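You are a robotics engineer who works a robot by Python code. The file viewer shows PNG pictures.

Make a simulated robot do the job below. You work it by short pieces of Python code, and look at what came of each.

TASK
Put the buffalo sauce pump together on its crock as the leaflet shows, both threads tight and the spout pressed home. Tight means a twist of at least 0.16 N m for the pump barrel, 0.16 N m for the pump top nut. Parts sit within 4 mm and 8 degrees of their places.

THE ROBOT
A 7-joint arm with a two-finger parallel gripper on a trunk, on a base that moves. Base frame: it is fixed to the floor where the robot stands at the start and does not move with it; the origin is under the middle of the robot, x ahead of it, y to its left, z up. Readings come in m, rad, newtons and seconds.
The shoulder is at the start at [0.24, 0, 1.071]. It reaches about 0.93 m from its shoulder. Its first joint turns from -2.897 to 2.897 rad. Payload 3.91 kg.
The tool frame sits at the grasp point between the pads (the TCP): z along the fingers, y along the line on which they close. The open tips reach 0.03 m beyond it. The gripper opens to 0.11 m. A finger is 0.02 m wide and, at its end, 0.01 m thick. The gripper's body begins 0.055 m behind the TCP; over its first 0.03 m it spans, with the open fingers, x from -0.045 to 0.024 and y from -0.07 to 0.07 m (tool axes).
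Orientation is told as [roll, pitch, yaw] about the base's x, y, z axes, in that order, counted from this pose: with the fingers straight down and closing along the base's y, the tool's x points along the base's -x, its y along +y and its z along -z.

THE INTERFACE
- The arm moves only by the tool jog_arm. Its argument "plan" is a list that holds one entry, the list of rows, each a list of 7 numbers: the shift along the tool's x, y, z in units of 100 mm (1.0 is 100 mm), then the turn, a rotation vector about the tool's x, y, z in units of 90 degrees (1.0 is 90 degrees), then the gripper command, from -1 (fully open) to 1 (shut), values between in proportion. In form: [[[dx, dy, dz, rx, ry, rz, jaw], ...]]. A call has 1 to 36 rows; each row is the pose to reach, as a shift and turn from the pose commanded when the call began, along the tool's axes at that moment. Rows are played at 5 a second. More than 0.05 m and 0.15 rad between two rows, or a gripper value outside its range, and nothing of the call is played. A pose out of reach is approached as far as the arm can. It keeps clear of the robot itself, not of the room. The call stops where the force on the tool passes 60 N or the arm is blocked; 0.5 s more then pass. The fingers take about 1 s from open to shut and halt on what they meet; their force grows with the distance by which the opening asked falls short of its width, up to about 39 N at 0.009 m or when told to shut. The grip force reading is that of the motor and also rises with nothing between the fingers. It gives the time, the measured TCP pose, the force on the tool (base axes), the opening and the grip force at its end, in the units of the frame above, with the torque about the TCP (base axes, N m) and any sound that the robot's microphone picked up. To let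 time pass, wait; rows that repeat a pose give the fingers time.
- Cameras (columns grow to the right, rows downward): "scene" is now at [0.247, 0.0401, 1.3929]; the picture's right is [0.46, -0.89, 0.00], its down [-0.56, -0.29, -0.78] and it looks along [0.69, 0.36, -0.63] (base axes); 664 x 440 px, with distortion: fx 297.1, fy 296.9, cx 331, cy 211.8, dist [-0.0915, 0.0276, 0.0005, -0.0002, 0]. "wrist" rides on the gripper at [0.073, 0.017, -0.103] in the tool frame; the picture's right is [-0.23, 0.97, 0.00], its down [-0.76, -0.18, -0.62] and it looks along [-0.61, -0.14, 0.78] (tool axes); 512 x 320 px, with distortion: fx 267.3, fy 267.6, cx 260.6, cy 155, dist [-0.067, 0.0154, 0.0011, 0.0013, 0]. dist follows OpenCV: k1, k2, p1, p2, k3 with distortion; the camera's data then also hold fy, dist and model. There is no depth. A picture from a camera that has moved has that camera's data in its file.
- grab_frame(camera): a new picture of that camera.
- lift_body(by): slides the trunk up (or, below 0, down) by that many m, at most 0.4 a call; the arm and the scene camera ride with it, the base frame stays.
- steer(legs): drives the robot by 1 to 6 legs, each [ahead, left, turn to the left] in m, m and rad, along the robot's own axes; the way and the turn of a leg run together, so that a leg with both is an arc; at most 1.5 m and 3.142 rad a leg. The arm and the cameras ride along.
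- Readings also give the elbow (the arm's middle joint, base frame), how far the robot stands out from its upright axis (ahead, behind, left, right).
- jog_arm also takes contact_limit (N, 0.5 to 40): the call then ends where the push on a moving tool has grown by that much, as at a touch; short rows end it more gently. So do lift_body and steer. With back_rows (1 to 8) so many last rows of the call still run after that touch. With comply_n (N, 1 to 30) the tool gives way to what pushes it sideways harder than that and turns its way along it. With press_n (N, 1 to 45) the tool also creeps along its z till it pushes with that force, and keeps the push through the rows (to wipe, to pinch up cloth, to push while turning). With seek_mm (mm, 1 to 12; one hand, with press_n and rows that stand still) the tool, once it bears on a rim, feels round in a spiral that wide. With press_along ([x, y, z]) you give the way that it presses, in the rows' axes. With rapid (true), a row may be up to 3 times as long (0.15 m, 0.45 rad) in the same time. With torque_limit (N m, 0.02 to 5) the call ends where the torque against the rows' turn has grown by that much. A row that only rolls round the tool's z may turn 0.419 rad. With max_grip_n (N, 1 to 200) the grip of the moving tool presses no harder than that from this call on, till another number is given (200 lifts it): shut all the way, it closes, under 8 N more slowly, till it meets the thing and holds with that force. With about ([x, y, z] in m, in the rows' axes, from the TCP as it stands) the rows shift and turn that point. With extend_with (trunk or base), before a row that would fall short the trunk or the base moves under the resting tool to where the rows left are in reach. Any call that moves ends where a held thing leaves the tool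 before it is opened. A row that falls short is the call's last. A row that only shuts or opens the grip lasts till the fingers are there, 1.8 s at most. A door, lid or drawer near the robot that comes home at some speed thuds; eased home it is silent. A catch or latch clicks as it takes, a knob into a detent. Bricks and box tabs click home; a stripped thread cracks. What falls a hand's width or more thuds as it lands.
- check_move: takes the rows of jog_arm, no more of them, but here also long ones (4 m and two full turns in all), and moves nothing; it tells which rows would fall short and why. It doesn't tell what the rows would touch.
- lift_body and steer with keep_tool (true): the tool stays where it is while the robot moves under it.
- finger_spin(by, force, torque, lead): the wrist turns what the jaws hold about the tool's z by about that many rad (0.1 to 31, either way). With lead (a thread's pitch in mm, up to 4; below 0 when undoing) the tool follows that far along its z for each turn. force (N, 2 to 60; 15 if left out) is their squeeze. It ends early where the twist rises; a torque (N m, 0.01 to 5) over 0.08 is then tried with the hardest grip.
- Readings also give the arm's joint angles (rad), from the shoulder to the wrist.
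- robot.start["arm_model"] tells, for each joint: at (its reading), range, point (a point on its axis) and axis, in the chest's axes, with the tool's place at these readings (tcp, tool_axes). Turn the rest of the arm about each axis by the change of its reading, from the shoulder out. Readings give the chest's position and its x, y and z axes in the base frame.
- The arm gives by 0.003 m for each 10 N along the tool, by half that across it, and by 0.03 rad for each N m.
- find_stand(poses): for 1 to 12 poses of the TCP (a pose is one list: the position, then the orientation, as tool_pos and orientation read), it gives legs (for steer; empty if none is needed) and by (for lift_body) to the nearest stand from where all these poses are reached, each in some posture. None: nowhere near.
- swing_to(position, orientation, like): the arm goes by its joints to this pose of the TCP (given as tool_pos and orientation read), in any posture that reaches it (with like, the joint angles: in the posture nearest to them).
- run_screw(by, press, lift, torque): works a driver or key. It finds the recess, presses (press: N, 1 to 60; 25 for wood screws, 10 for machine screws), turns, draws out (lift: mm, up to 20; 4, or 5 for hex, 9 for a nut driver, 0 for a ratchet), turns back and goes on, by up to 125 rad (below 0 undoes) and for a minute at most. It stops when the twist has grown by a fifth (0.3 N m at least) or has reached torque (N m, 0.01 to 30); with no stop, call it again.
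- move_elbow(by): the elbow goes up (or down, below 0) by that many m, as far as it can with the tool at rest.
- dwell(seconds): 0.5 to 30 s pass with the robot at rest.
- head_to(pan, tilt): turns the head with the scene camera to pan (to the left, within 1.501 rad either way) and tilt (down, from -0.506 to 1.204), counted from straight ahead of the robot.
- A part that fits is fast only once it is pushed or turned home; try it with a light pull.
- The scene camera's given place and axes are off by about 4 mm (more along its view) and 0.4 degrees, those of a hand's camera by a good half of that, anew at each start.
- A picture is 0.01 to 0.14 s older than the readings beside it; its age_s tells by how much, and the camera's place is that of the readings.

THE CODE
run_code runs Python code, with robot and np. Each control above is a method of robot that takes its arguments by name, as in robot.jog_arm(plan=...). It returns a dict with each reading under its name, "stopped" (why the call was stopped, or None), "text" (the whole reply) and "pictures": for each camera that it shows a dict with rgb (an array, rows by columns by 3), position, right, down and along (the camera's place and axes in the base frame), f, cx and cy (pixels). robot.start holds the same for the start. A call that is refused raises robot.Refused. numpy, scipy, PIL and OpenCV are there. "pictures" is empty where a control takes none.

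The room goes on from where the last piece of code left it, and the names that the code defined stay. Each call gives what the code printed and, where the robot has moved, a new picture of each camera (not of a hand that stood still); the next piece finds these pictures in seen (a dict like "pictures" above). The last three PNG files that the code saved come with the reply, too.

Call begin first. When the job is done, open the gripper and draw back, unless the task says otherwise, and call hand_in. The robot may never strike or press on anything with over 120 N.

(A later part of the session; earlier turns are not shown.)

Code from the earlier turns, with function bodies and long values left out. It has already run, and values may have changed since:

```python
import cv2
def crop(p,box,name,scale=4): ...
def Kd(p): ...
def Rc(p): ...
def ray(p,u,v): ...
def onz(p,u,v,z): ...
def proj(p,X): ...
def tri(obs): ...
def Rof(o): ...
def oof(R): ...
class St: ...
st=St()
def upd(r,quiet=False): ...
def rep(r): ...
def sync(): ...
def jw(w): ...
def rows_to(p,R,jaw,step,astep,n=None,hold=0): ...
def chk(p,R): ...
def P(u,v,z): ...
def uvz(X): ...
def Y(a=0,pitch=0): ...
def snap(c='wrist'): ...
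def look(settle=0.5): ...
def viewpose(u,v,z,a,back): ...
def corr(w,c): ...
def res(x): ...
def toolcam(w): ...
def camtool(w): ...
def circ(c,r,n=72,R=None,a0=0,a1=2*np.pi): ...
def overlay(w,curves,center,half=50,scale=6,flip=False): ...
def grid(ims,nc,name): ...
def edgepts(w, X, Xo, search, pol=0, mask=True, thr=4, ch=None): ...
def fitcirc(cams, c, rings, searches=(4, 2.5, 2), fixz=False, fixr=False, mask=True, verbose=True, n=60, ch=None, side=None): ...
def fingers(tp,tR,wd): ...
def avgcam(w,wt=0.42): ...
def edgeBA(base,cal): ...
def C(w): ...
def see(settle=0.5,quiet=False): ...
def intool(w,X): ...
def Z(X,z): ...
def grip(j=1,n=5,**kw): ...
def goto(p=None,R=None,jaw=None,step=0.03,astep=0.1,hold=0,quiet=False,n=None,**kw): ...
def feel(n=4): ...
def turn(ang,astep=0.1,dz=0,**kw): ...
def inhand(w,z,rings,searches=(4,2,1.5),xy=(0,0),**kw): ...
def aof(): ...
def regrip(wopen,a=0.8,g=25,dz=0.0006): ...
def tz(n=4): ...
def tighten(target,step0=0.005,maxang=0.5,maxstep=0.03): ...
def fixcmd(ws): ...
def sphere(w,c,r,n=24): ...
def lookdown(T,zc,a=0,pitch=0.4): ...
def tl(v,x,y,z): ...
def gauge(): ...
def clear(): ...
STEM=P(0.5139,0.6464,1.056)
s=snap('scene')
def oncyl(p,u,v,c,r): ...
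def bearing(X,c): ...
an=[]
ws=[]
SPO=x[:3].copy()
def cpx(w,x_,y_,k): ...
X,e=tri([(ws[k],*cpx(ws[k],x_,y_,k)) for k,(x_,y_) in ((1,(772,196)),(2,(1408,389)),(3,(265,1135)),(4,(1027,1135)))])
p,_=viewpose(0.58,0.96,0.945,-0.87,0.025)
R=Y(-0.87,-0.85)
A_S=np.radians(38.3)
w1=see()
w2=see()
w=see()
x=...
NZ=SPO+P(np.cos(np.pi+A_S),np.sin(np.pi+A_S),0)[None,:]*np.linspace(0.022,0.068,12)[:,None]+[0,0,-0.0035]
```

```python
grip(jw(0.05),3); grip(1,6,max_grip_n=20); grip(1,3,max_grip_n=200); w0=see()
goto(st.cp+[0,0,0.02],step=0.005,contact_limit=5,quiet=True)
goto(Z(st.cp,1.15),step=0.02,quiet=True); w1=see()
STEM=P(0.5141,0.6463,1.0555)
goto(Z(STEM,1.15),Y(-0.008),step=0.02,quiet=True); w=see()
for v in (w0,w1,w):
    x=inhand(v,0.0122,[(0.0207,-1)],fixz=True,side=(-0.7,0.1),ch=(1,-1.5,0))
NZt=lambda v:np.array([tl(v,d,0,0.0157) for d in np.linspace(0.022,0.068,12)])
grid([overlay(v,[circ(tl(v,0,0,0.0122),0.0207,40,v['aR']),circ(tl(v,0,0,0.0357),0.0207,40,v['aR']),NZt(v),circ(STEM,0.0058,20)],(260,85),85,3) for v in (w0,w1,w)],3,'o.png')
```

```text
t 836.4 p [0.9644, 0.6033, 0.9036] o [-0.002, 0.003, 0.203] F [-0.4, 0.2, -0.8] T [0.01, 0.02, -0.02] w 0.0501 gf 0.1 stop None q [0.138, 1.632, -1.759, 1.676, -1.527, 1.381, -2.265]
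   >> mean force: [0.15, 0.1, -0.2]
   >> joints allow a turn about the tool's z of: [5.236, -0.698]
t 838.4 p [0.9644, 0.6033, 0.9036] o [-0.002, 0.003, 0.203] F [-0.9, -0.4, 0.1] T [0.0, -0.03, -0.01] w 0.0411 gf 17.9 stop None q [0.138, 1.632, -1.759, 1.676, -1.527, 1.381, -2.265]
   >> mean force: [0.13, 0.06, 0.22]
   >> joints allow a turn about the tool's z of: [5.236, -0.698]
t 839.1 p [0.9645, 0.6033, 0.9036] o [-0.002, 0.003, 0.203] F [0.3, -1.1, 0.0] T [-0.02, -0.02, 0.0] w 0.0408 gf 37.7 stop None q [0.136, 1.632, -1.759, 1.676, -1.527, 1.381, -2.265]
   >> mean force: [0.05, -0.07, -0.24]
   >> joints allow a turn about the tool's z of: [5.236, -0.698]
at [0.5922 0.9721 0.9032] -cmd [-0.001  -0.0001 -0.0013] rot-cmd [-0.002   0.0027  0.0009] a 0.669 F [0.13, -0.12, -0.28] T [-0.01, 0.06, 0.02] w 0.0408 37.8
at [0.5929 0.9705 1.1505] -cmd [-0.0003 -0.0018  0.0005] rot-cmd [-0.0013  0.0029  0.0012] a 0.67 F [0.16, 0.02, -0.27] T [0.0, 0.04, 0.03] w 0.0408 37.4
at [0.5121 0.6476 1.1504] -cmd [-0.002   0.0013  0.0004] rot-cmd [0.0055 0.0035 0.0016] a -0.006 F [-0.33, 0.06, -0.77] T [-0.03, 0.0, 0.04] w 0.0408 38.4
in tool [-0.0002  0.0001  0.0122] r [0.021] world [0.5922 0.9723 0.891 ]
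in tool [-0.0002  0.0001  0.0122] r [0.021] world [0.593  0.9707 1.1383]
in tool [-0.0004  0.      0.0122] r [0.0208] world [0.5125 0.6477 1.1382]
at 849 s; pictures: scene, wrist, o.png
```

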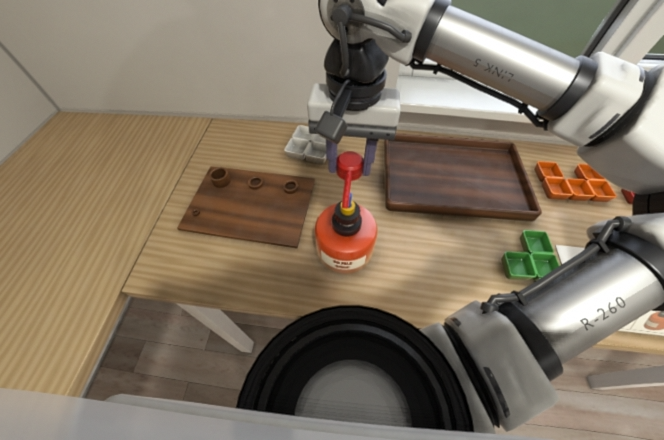

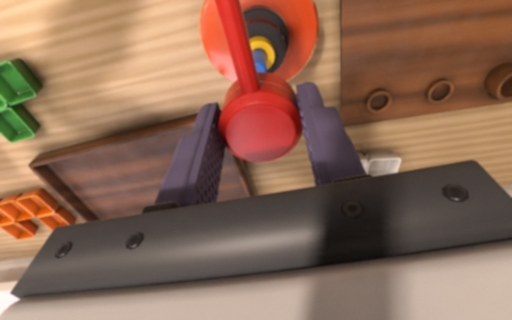

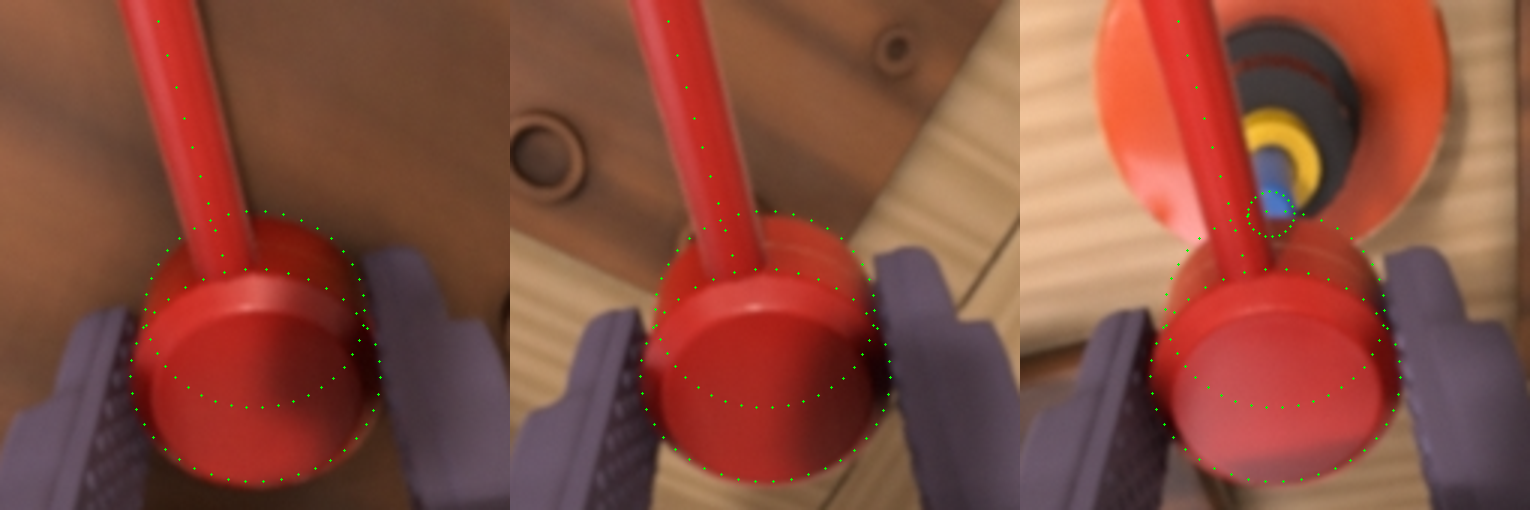

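```python
SM=np.zeros((320,512),np.uint8)
cv2.fillPoly(SM,[np.array([(208,0),(243,0),(262,68),(285,72),(302,80),(320,80),(380,200),(150,220),(195,100),(218,90),(228,74)],np.int32)],1)
ws=[]
for z in (1.135,1.12,1.108,1.099):
    goto(Z(STEM+P(0.0003,-0.0003,0),z),step=0.004,contact_limit=2.5,quiet=True); v=see(); ws.append(v)
    t=fitcirc([v],Z(STEM,0.9785),[(0.0293,0)],(3,2),side=(-0.5,1),fixz=True,mask=SM,verbose=False,n=90); print(' collar',intool(v,t[:3]).round(4),t[3].round(4))
    t=fitcirc([v],Z(STEM,1.0237),[(0.0132,-1)],(2.5,2),side=(-0.5,1),fixz=True,fixr=True,mask=SM,verbose=False,ch=(0,1,0)) if z>1.1 else None
    if t is not None: print(' yellow',intool(v,t[:3]).round(4))
    print(' by pose',intool(v,STEM).round(4))
grid([overlay(v,[circ(STEM,0.0058,20),circ(Z(STEM,1.0237),0.0132,30),circ(Z(STEM,1.0094),0.0237,40),circ(Z(STEM,0.9785),0.0293,40)],(260,52),50,6) for v in ws],2,'o.png')
```

```text
at [0.514  0.6453 1.1354] -cmd [-0.0004 -0.0007  0.0004] rot-cmd [0.005  0.0026 0.0004] a -0.008 F [-0.02, 0.08, -0.23] T [0.02, 0.02, 0.05] w 0.0408 37.6
 collar [-0.0016 -0.0028  0.1569] 0.0327
 yellow [-0.0018  0.0011  0.1117]
 by pose [-0.0005  0.0008  0.0799]
at [0.5139 0.645  1.1186] -cmd [-0.0005 -0.001  -0.0014] rot-cmd [0.005  0.0025 0.0001] a -0.008 F [-0.09, 0.21, 0.2] T [-0.01, -0.02, 0.01] w 0.0408 37.9
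 collar [-0.0006  0.0002  0.1401] 0.0302
 yellow [-0.0009  0.0013  0.0949]
 by pose [-0.0005  0.0011  0.0631]
at [0.5146 0.6448 1.1077] -cmd [ 0.0002 -0.0012 -0.0003] rot-cmd [0.0038 0.0017 0.0015] a -0.007 F [-0.21, -0.26, -0.42] T [0.04, -0.03, 0.06] w 0.0408 37.6
 collar [ 0.     -0.0007  0.1292] 0.0303
 yellow [-0.0003  0.0005  0.084 ]
 by pose [0.0004 0.0014 0.0522]
at [0.5141 0.6456 1.0984] -cmd [-0.0003 -0.0004 -0.0006] rot-cmd [0.0051 0.0036 0.0008] a -0.007 F [-0.17, -0.13, -0.24] T [0.03, 0.01, -0.01] w 0.0408 37.5
 collar [-0.0006 -0.0009  0.1199] 0.0304
 by pose [-0.0002  0.0005  0.0429]
at 855 s; pictures: scene, wrist, o.png
```

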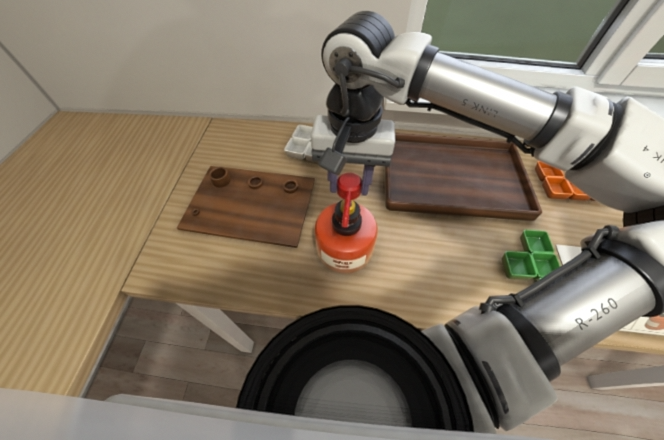

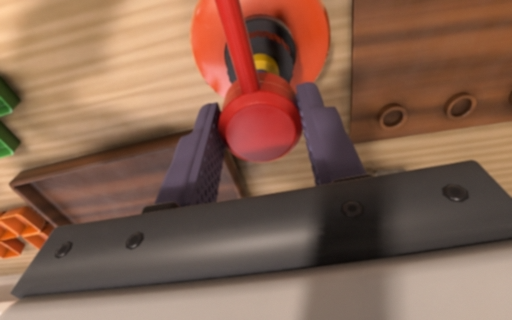

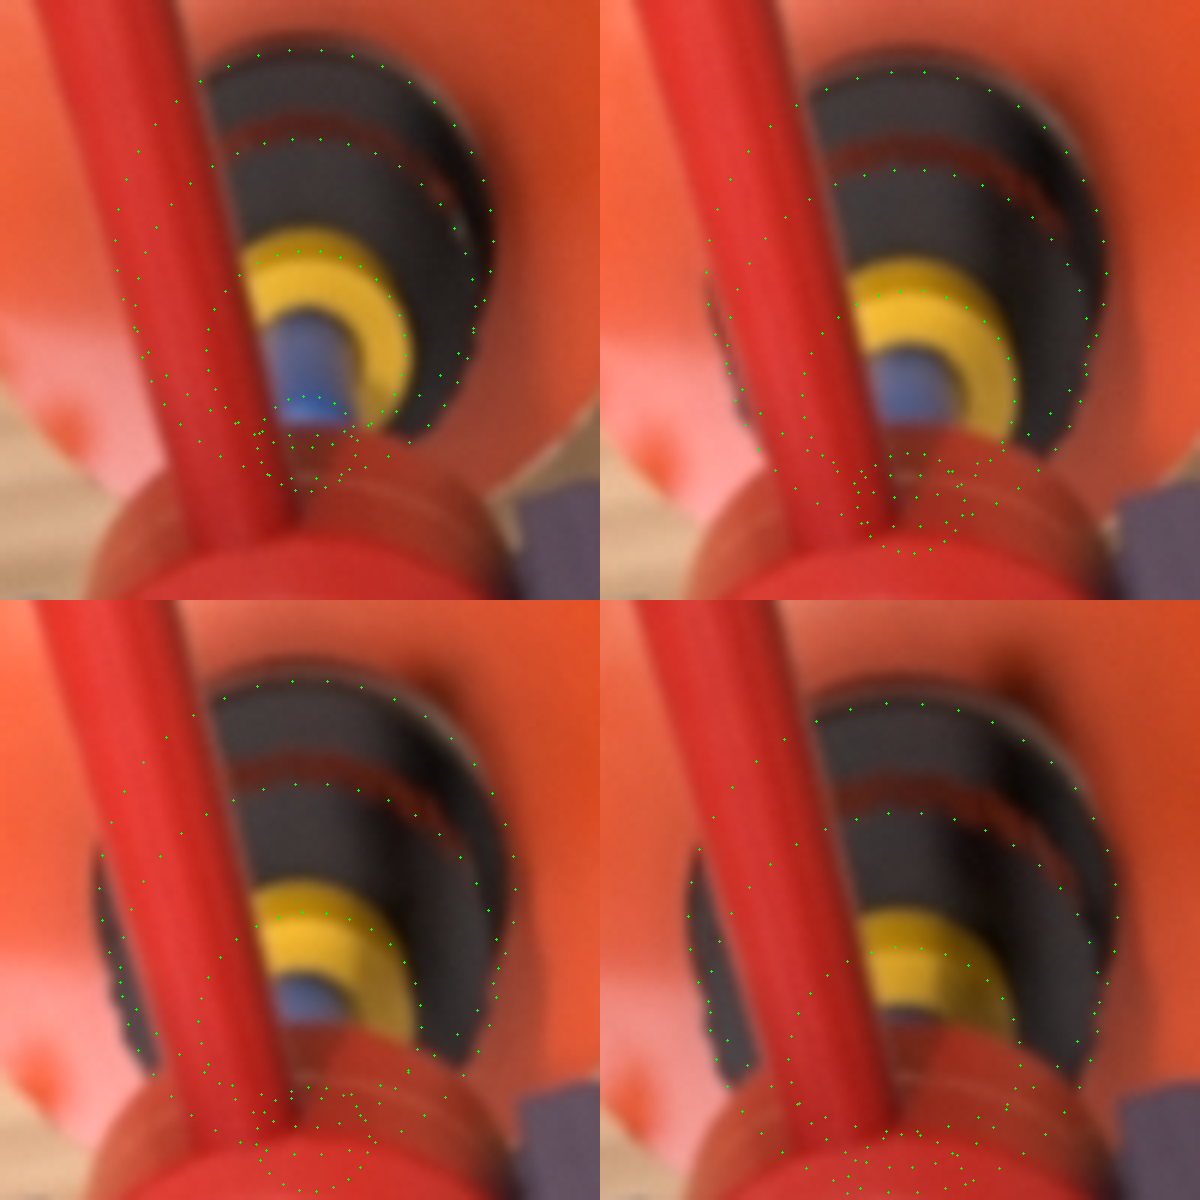

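```python
fixcmd(ws)
goto(Z(STEM+P(-0.0001,-0.0003,0),1.098),Y(-0.008),n=2,quiet=True); w0=see()
r=goto(Z(st.cp,1.070),step=0.0008,contact_limit=3); feel(2); w=see()
crop(snap('scene'),(305,160,395,275),'s.png',7)
```

```text
fix [-0.0002 -0.0008 -0.0005] [0.0047 0.0026 0.0007]
at [0.5144 0.6461 1.0983] -cmd [0.0004 0.0001 0.0003] rot-cmd [-0.0068 -0.0026  0.0015] a -0.006 F [0.09, -0.21, -0.68] T [0.0, 0.01, -0.01] w 0.0408 37.3
t 861.8 p [0.7492, 0.3482, 1.0816] o [-0.004, 0.002, -0.47] F [-1.4, 1.3, 0.5] T [0.1, 0.15, 0.0] w 0.0408 gf 38.3 stop stopped in row 24: the force on the tool changed by as much as was asked; the commanded pose now lies on the row's line, as far along as the tool got q [1.175, 1.798, -1.258, 2.328, -1.194, 1.637, -1.915]
   >> joints allow a turn about the tool's z of: [1.571, -1.222]
   >> heard: snap
   >> stopped in row 24: the force on the tool changed by as much as was asked; the commanded pose now lies on the row's line, as far along as the tool got
p [0.5136 0.6472 1.0816] F uvz [-1.83  0.37  0.4 ] T uvz [0.022 0.168 0.01 ]
at [0.5136 0.6467 1.0821] -cmd [-0.0004  0.0007  0.0005] rot-cmd [-0.0032  0.0011  0.0023] a -0.006 F [-1.92, 0.94, 1.05] T [0.13, 0.14, -0.01] w 0.0408 37.5
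at 863 s; pictures: scene, wrist, s.png
```

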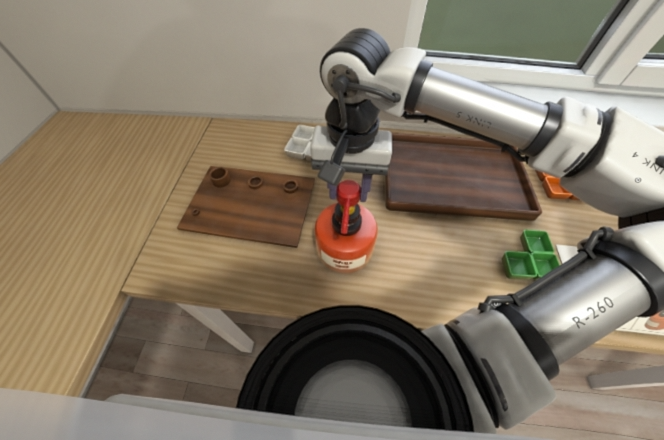

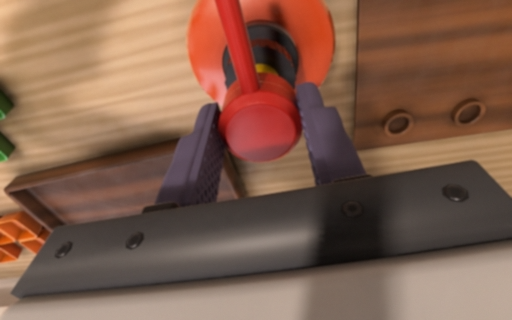

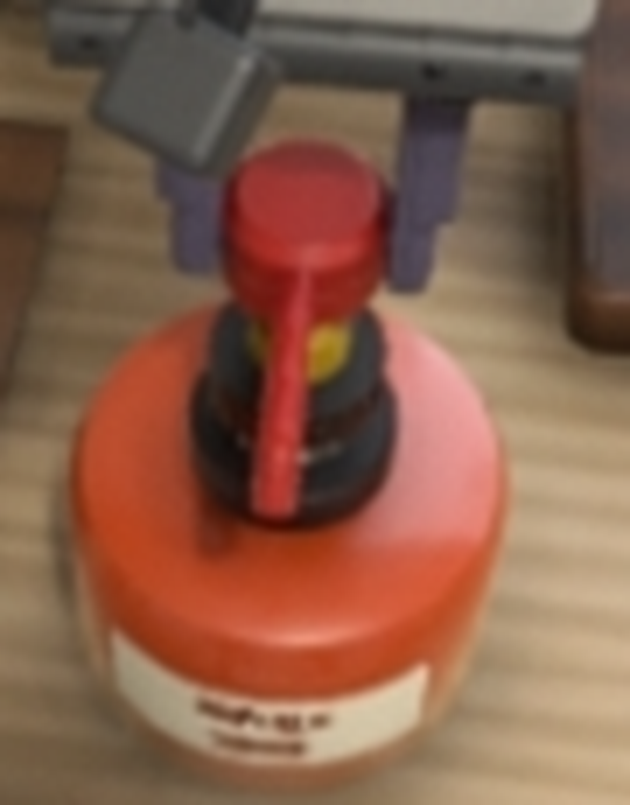

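```python
goto(st.cp+P(-0.0003,0,0),n=1,quiet=True)
for pn in (8,16,25):
    r=goto(n=10,press_n=pn); feel(1); w=see(quiet=True)
    x=inhand(w,0.0122,[(0.0207,-1)],fixz=True,side=(-0.7,0.1),ch=(1,-1.5,0)); print(w['ap'][2].round(4))
```

```text
t 865.8 p [0.7495, 0.3482, 1.0816] o [-0.002, 0.002, -0.474] F [-3.3, 0.5, 7.9] T [0.12, 0.22, -0.02] w 0.0408 gf 37.9 stop None q [1.173, 1.798, -1.262, 2.327, -1.196, 1.637, -1.915]
   >> mean force: [-2.43, 0.9, 7.23]
   >> joints allow a turn about the tool's z of: [1.745, -1.222]
p [0.5137 0.6474 1.0816] F uvz [-2.75  0.19  7.43] T uvz [-0.     0.201 -0.01 ]
in tool [-0.0004  0.0001  0.0122] r [0.0208] world [0.5142 0.6469 1.0699]
1.0821
t 869.0 p [0.7495, 0.3482, 1.0815] o [-0.004, -0.003, -0.473] F [-2.7, 1.8, 15.5] T [0.06, 0.19, -0.01] w 0.0408 gf 37.7 stop None q [1.173, 1.798, -1.262, 2.327, -1.197, 1.635, -1.915]
   >> mean force: [-2.61, 0.84, 14.97]
   >> joints allow a turn about the tool's z of: [1.745, -1.222]
p [0.5137 0.6474 1.0815] F uvz [-2.51 -0.81 14.99] T uvz [-0.054  0.241  0.02 ]
in tool [-0.0005  0.0001  0.0122] r [0.0208] world [0.5137 0.6466 1.0696]
1.0818
t 872.2 p [0.7496, 0.3483, 1.0814] o [-0.004, -0.007, -0.473] F [-2.9, -0.1, 25.2] T [0.01, 0.14, 0.01] w 0.0408 gf 37.6 stop None q [1.171, 1.796, -1.264, 2.327, -1.203, 1.634, -1.913]
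   >> mean force: [-2.68, 0.29, 24.14]
   >> joints allow a turn about the tool's z of: [1.745, -1.047]
!! off by [-0.00073639 -0.00130289 -0.00756   ]
p [0.5138 0.6475 1.0814] F uvz [-2.19 -0.61 24.98] T uvz [-0.036  0.161 -0.01 ]
in tool [-0.0007  0.      0.0122] r [0.0208] world [0.514  0.6474 1.0696]
1.0818
at 873 s; pictures: scene, wrist
```

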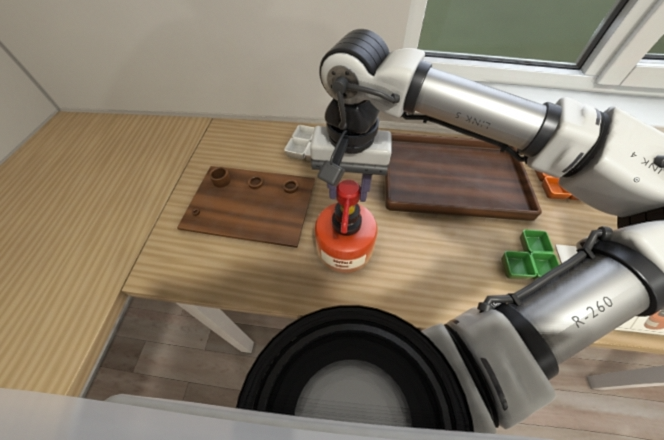

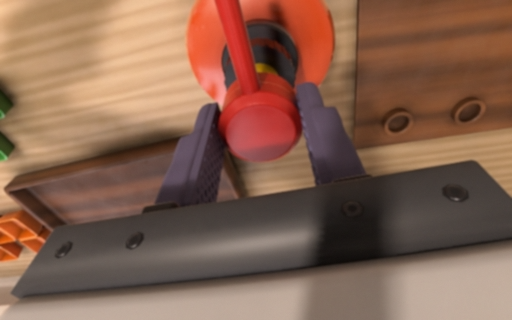

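```python
goto(st.cp+[0,0,0.005],step=0.001,quiet=True); f,t=feel(1)
for k in range(10):
    goto(st.cp+[0,0,0.0007],n=1,quiet=True); f,t=feel(2)
    if f[2]<-2.0 or st.p[2]>1.0832: break
```

```text
p [0.5138 0.6467 1.0812] F uvz [-2.88 -0.54 11.74] T uvz [-0.005  0.098  0.04 ]
p [0.5139 0.6468 1.0812] F uvz [-2.89 -0.22  9.6 ] T uvz [-0.04   0.159 -0.01 ]
p [0.5136 0.6467 1.0812] F uvz [-1.38 -0.27  6.98] T uvz [-0.007  0.047 -0.02 ]
p [0.514  0.6467 1.0812] F uvz [-2.23 -0.13  7.44] T uvz [-0.011  0.123 -0.02 ]
p [0.5141 0.647  1.0833] F uvz [-2.52  0.7   4.9 ] T uvz [0.071 0.181 0.02 ]
at 880 s; pictures: scene, wrist
```

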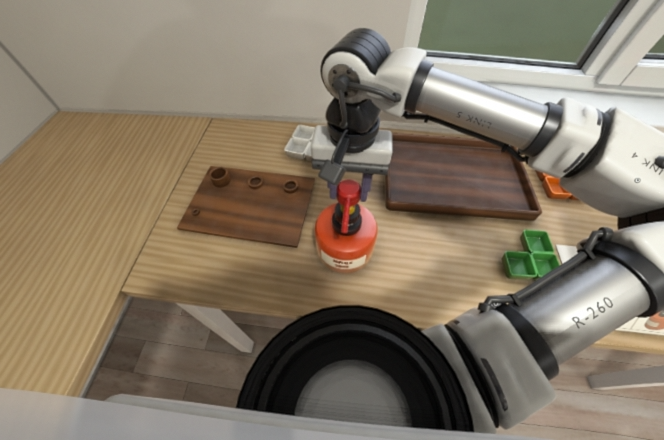

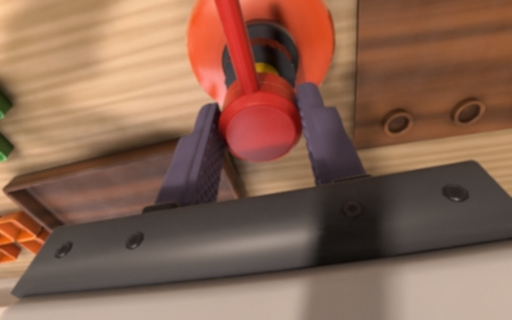

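```python
free=0
for k in range(9):
    goto(st.cp+[0,0,0.0007],n=1,quiet=True); f,t=feel(2)
    if f[2]<0.6: free+=1
    if f[2]<-2.0 or free>=3: break
w=see()
```

```text
p [0.5138 0.6472 1.0833] F uvz [-1.24  0.57  2.62] T uvz [ 0.058  0.04  -0.01 ]
p [0.5138 0.6472 1.0833] F uvz [-1.25  0.3   2.67] T uvz [0.045 0.056 0.   ]
p [0.5138 0.6472 1.0833] F uvz [-1.15  0.18  2.58] T uvz [ 0.04   0.054 -0.02 ]
p [0.514  0.6474 1.0834] F uvz [-1.56 -0.01  0.22] T uvz [0.004 0.103 0.01 ]
p [0.5129 0.6464 1.084 ] F uvz [-0.69 -0.07 -0.42] T uvz [-0.018  0.047  0.01 ]
p [0.5132 0.646  1.0837] F uvz [-0.26  0.17 -0.18] T uvz [0.002 0.04  0.   ]
at [0.5122 0.6465 1.0841] -cmd [-0.0015  0.0005 -0.0017] rot-cmd [-0.0052 -0.0021  0.0006] a -0.007 F [-0.35, 0.02, -0.53] T [0.01, 0.02, 0.0] w 0.0408 37.8
at 889 s; pictures: scene, wrist
```

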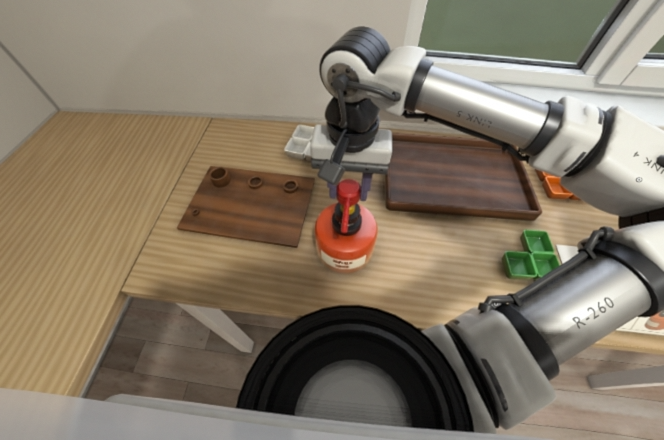

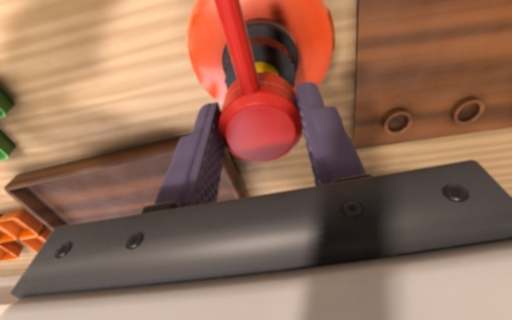

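```python
r=goto(n=14,press_n=10); feel(1); w=see()
goto(st.cp+[0,0,0.0025],n=3,quiet=True); feel(1)
grip(jw(0.07),5)
goto(Z(st.cp,1.15),step=0.01,quiet=True)
goto(jaw=-1,n=4,quiet=True); w=see()
crop(snap('scene'),(305,160,395,275),'s.png',7)
```

```text
t 892.1 p [0.7489, 0.3477, 1.0816] o [-0.002, -0.01, -0.472] F [-1.3, 0.6, 9.2] T [-0.03, 0.0, 0.05] w 0.0408 gf 37.5 stop None q [1.175, 1.796, -1.258, 2.33, -1.201, 1.635, -1.913]
   >> mean force: [-0.72, -0.19, 8.86]
   >> joints allow a turn about the tool's z of: [1.745, -1.222]
p [0.5134 0.6466 1.0816] F uvz [-0.64 -0.71  9.24] T uvz [ 0.013 -0.004 -0.02 ]
at [0.5134 0.6475 1.0822] -cmd [-0.0003  0.0015  0.0033] rot-cmd [-0.006  -0.0069  0.0009] a -0.007 F [-0.52, -0.27, 9.96] T [-0.01, -0.01, -0.01] w 0.0408 37.8
p [0.5137 0.6467 1.0817] F uvz [-0.84 -0.32  2.79] T uvz [ 0.018  0.009 -0.05 ]
t 896.0 p [0.7498, 0.3479, 1.0804] o [-0.005, -0.006, -0.472] F [0.7, -0.1, 0.2] T [0.01, 0.0, -0.01] w 0.0697 gf 0.0 stop None q [1.171, 1.796, -1.262, 2.328, -1.203, 1.635, -1.913]
   >> mean force: [-0.11, 0.21, 0.31]
   >> joints allow a turn about the tool's z of: [1.571, -1.222]
at [0.5134 0.647  1.1484] -cmd [-0.0003  0.001  -0.0016] rot-cmd [-0.0069 -0.0033 -0.0005] a -0.009 F [0.4, 0.11, 0.01] T [0.01, -0.01, -0.03] w 0.11 0.0
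at 900 s; pictures: scene, wrist, s.png
```

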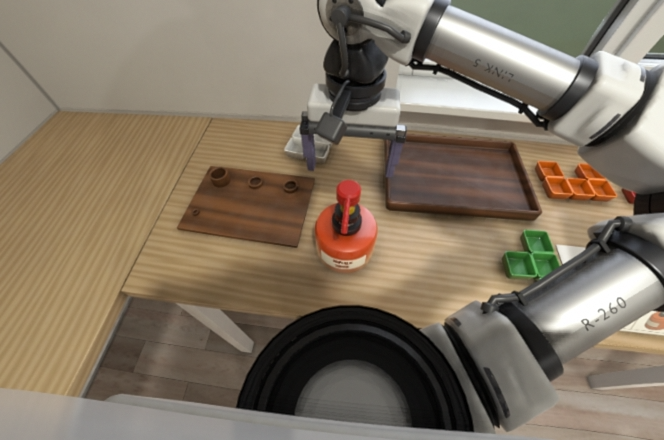

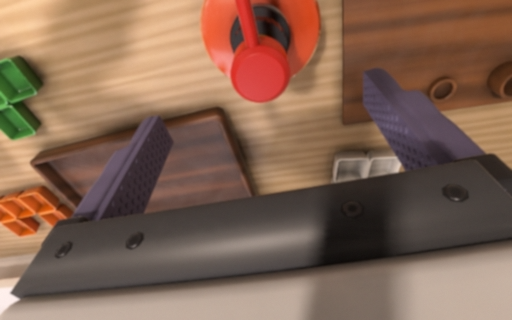

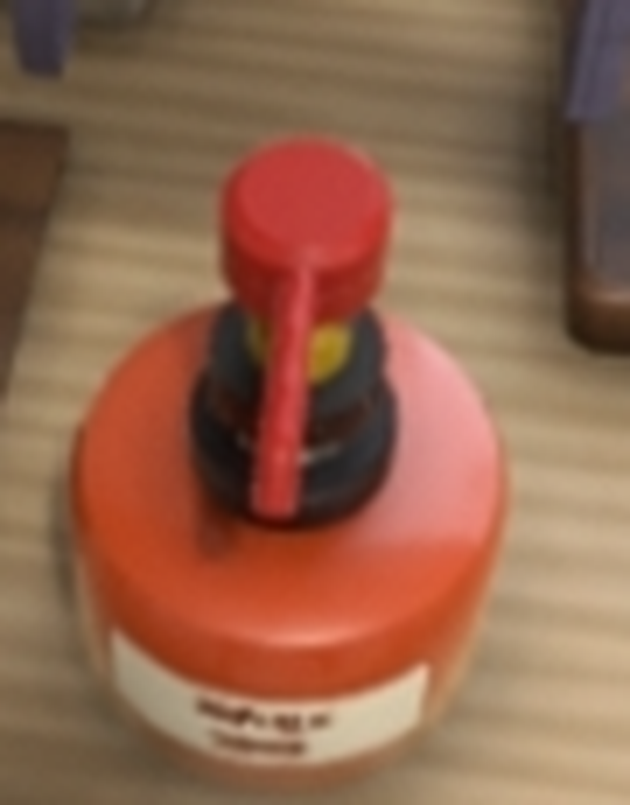

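```python
ws=[w]
goto(Z(STEM,1.15),Y(-1.57),astep=0.14,quiet=True); ws.append(see())
goto(P(0.514,0.75,1.15),Y(-1.57),quiet=True)
for p,R in ((P(0.514,0.75,1.11),Y(-1.57,-0.6)),(P(0.514,0.76,1.075),Y(-1.57,-0.85))):
    print(chk(p,R)); goto(p,R,astep=0.08,step=0.012,contact_limit=4,quiet=True); ws.append(see()); clear()
x=fitcirc(ws[:3],Z(STEM,1.0695),[(0.0207,-1)],(3,2),side=(-0.6,0.1),ch=(1,-1.5,0),fixr=True)
NZ=np.array([Z(STEM,1.066)+P(-d,0,0) for d in np.linspace(0.022,0.068,12)])
cs=[circ(Z(STEM,1.0695),0.0207,30),circ(Z(STEM,1.046),0.0207,30),circ(Z(STEM,1.0237),0.0132,20),circ(Z(STEM,1.0094),0.0237,30),NZ]
grid([overlay(v,cs,proj(v,Z(STEM,1.03)+P(-0.015,0,0)),90,4,True) for v in ws],2,'o.png')
```

```text
at [0.5136 0.648  1.1489] -cmd [-0.0005  0.0017 -0.0011] rot-cmd [-0.0014  0.0007  0.0003] a -1.57 F [0.05, -0.24, -0.35] T [0.0, -0.01, 0.0] w 0.11 0.0
every row is in reach
at [0.5141 0.7512 1.1092] -cmd [ 0.0001  0.0012 -0.0008] rot-cmd [-0.0052 -0.0037 -0.0007] a -1.575 F [0.04, 0.07, 0.01] T [0.01, -0.01, -0.02] w 0.11 0.1
elbow [0.48   0.5142 1.3427] wrist [0.5146 0.8679 1.2782] forearm axis to pump top 0.255
every row is in reach
at [0.514  0.7623 1.0747] -cmd [ 0.      0.0023 -0.0003] rot-cmd [-0.0005 -0.0048 -0.0018] a -1.577 F [-0.04, -0.27, -0.14] T [0.01, 0.0, 0.01] w 0.11 0.1
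elbow [0.498  0.5805 1.3395] wrist [0.5138 0.9157 1.2103] forearm axis to pump top 0.237
c [0.5141 0.6468 1.0694] r [0.0207] n 37 mad 0.21
at 910 s; pictures: scene, wrist, o.png
```

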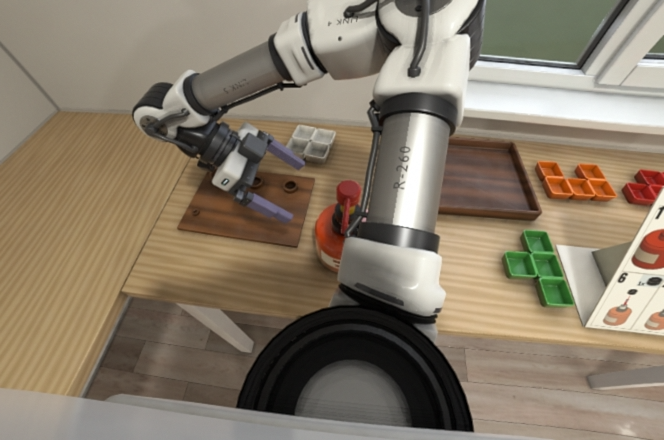

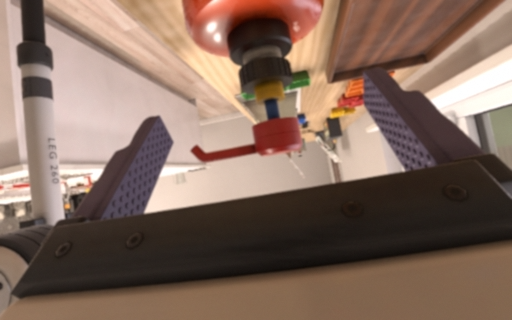

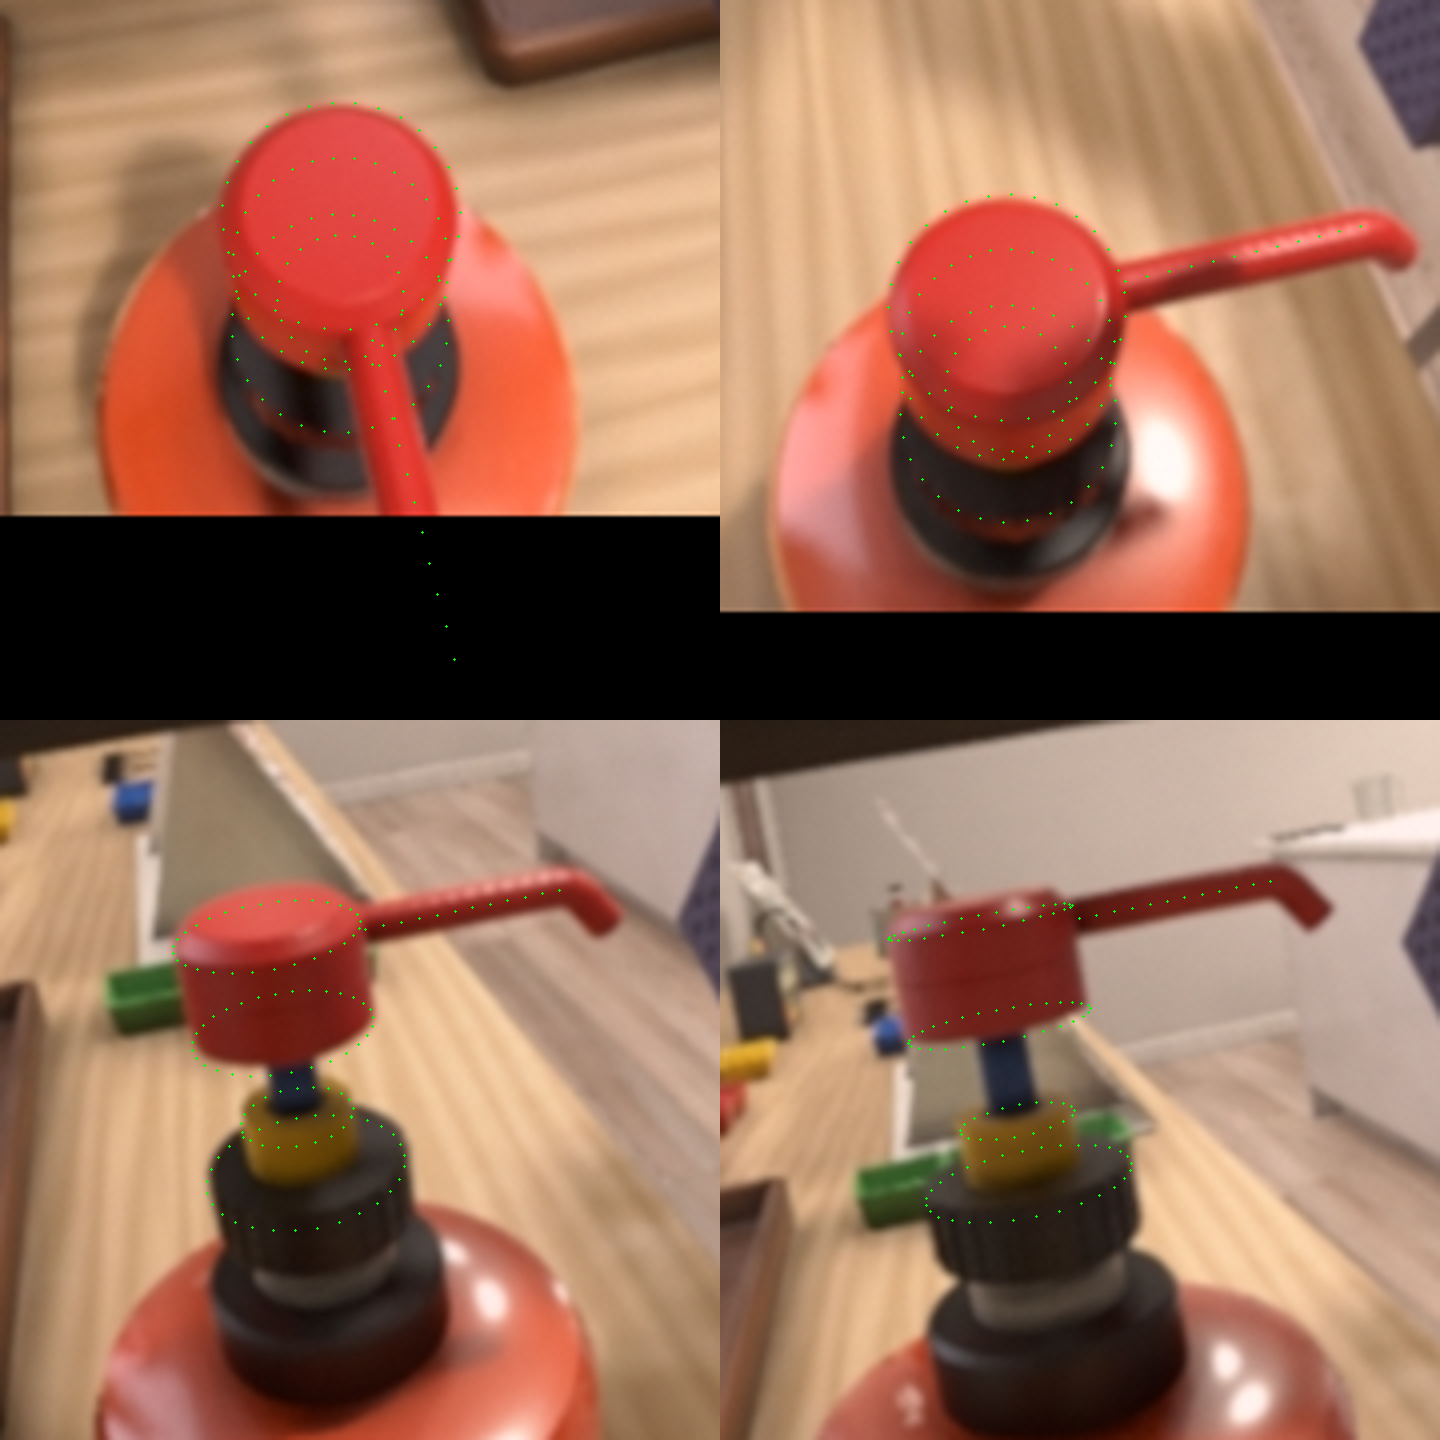

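```python
goto(P(0.514,0.80,1.15),Y(-1.57,-0.4),astep=0.08,step=0.015,quiet=True)
goto(P(0.56,0.88,1.22),Y(-0.3),astep=0.1,step=0.02,jaw=-1); clear()
r=robot.dwell(seconds=2); upd(r)
crop(snap('scene'),(160,130,420,290),'s.png',4)
```

```text
t 914.5 p [0.8945, 0.5375, 1.2191] o [0.003, -0.006, -0.763] F [0.2, -0.3, 0.5] T [0.02, -0.01, 0.01] w 0.11 gf 0.1 stop None q [0.36, 1.916, -1.161, 1.73, -1.148, 1.892, -1.312]
   >> joints allow a turn about the tool's z of: [4.363, -1.745]
elbow [0.5148 0.5489 1.298 ] wrist [0.5571 0.8814 1.4241] forearm axis to pump top 0.257
t 916.5 p [0.8947, 0.5373, 1.2189] o [0.005, -0.006, -0.765] F [0.6, 0.4, -0.1] T [-0.04, -0.02, 0.0] w 0.11 gf 0.0 stop None q [0.36, 1.916, -1.161, 1.731, -1.148, 1.892, -1.311]
   >> mean force: [-0.15, 0.08, 0.09]
at 916 s; pictures: scene, wrist, s.png
```

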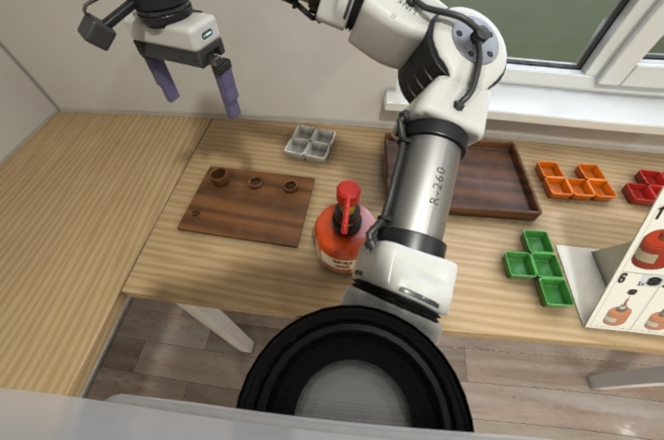

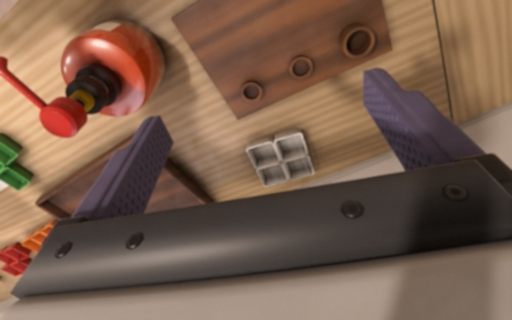

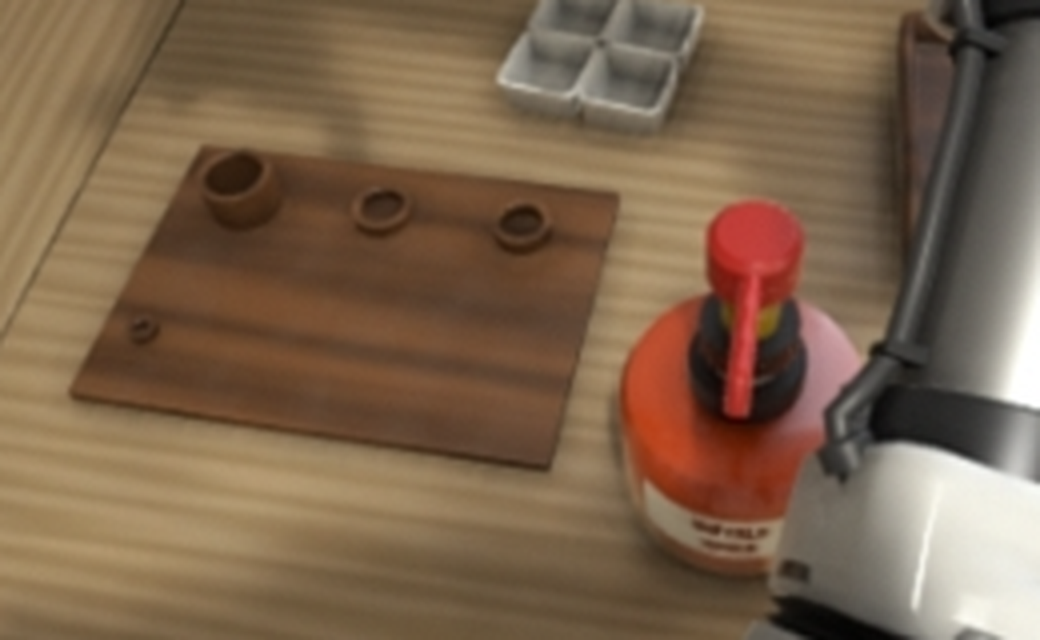

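Request:
hand_in()

```text
Handed in.
```

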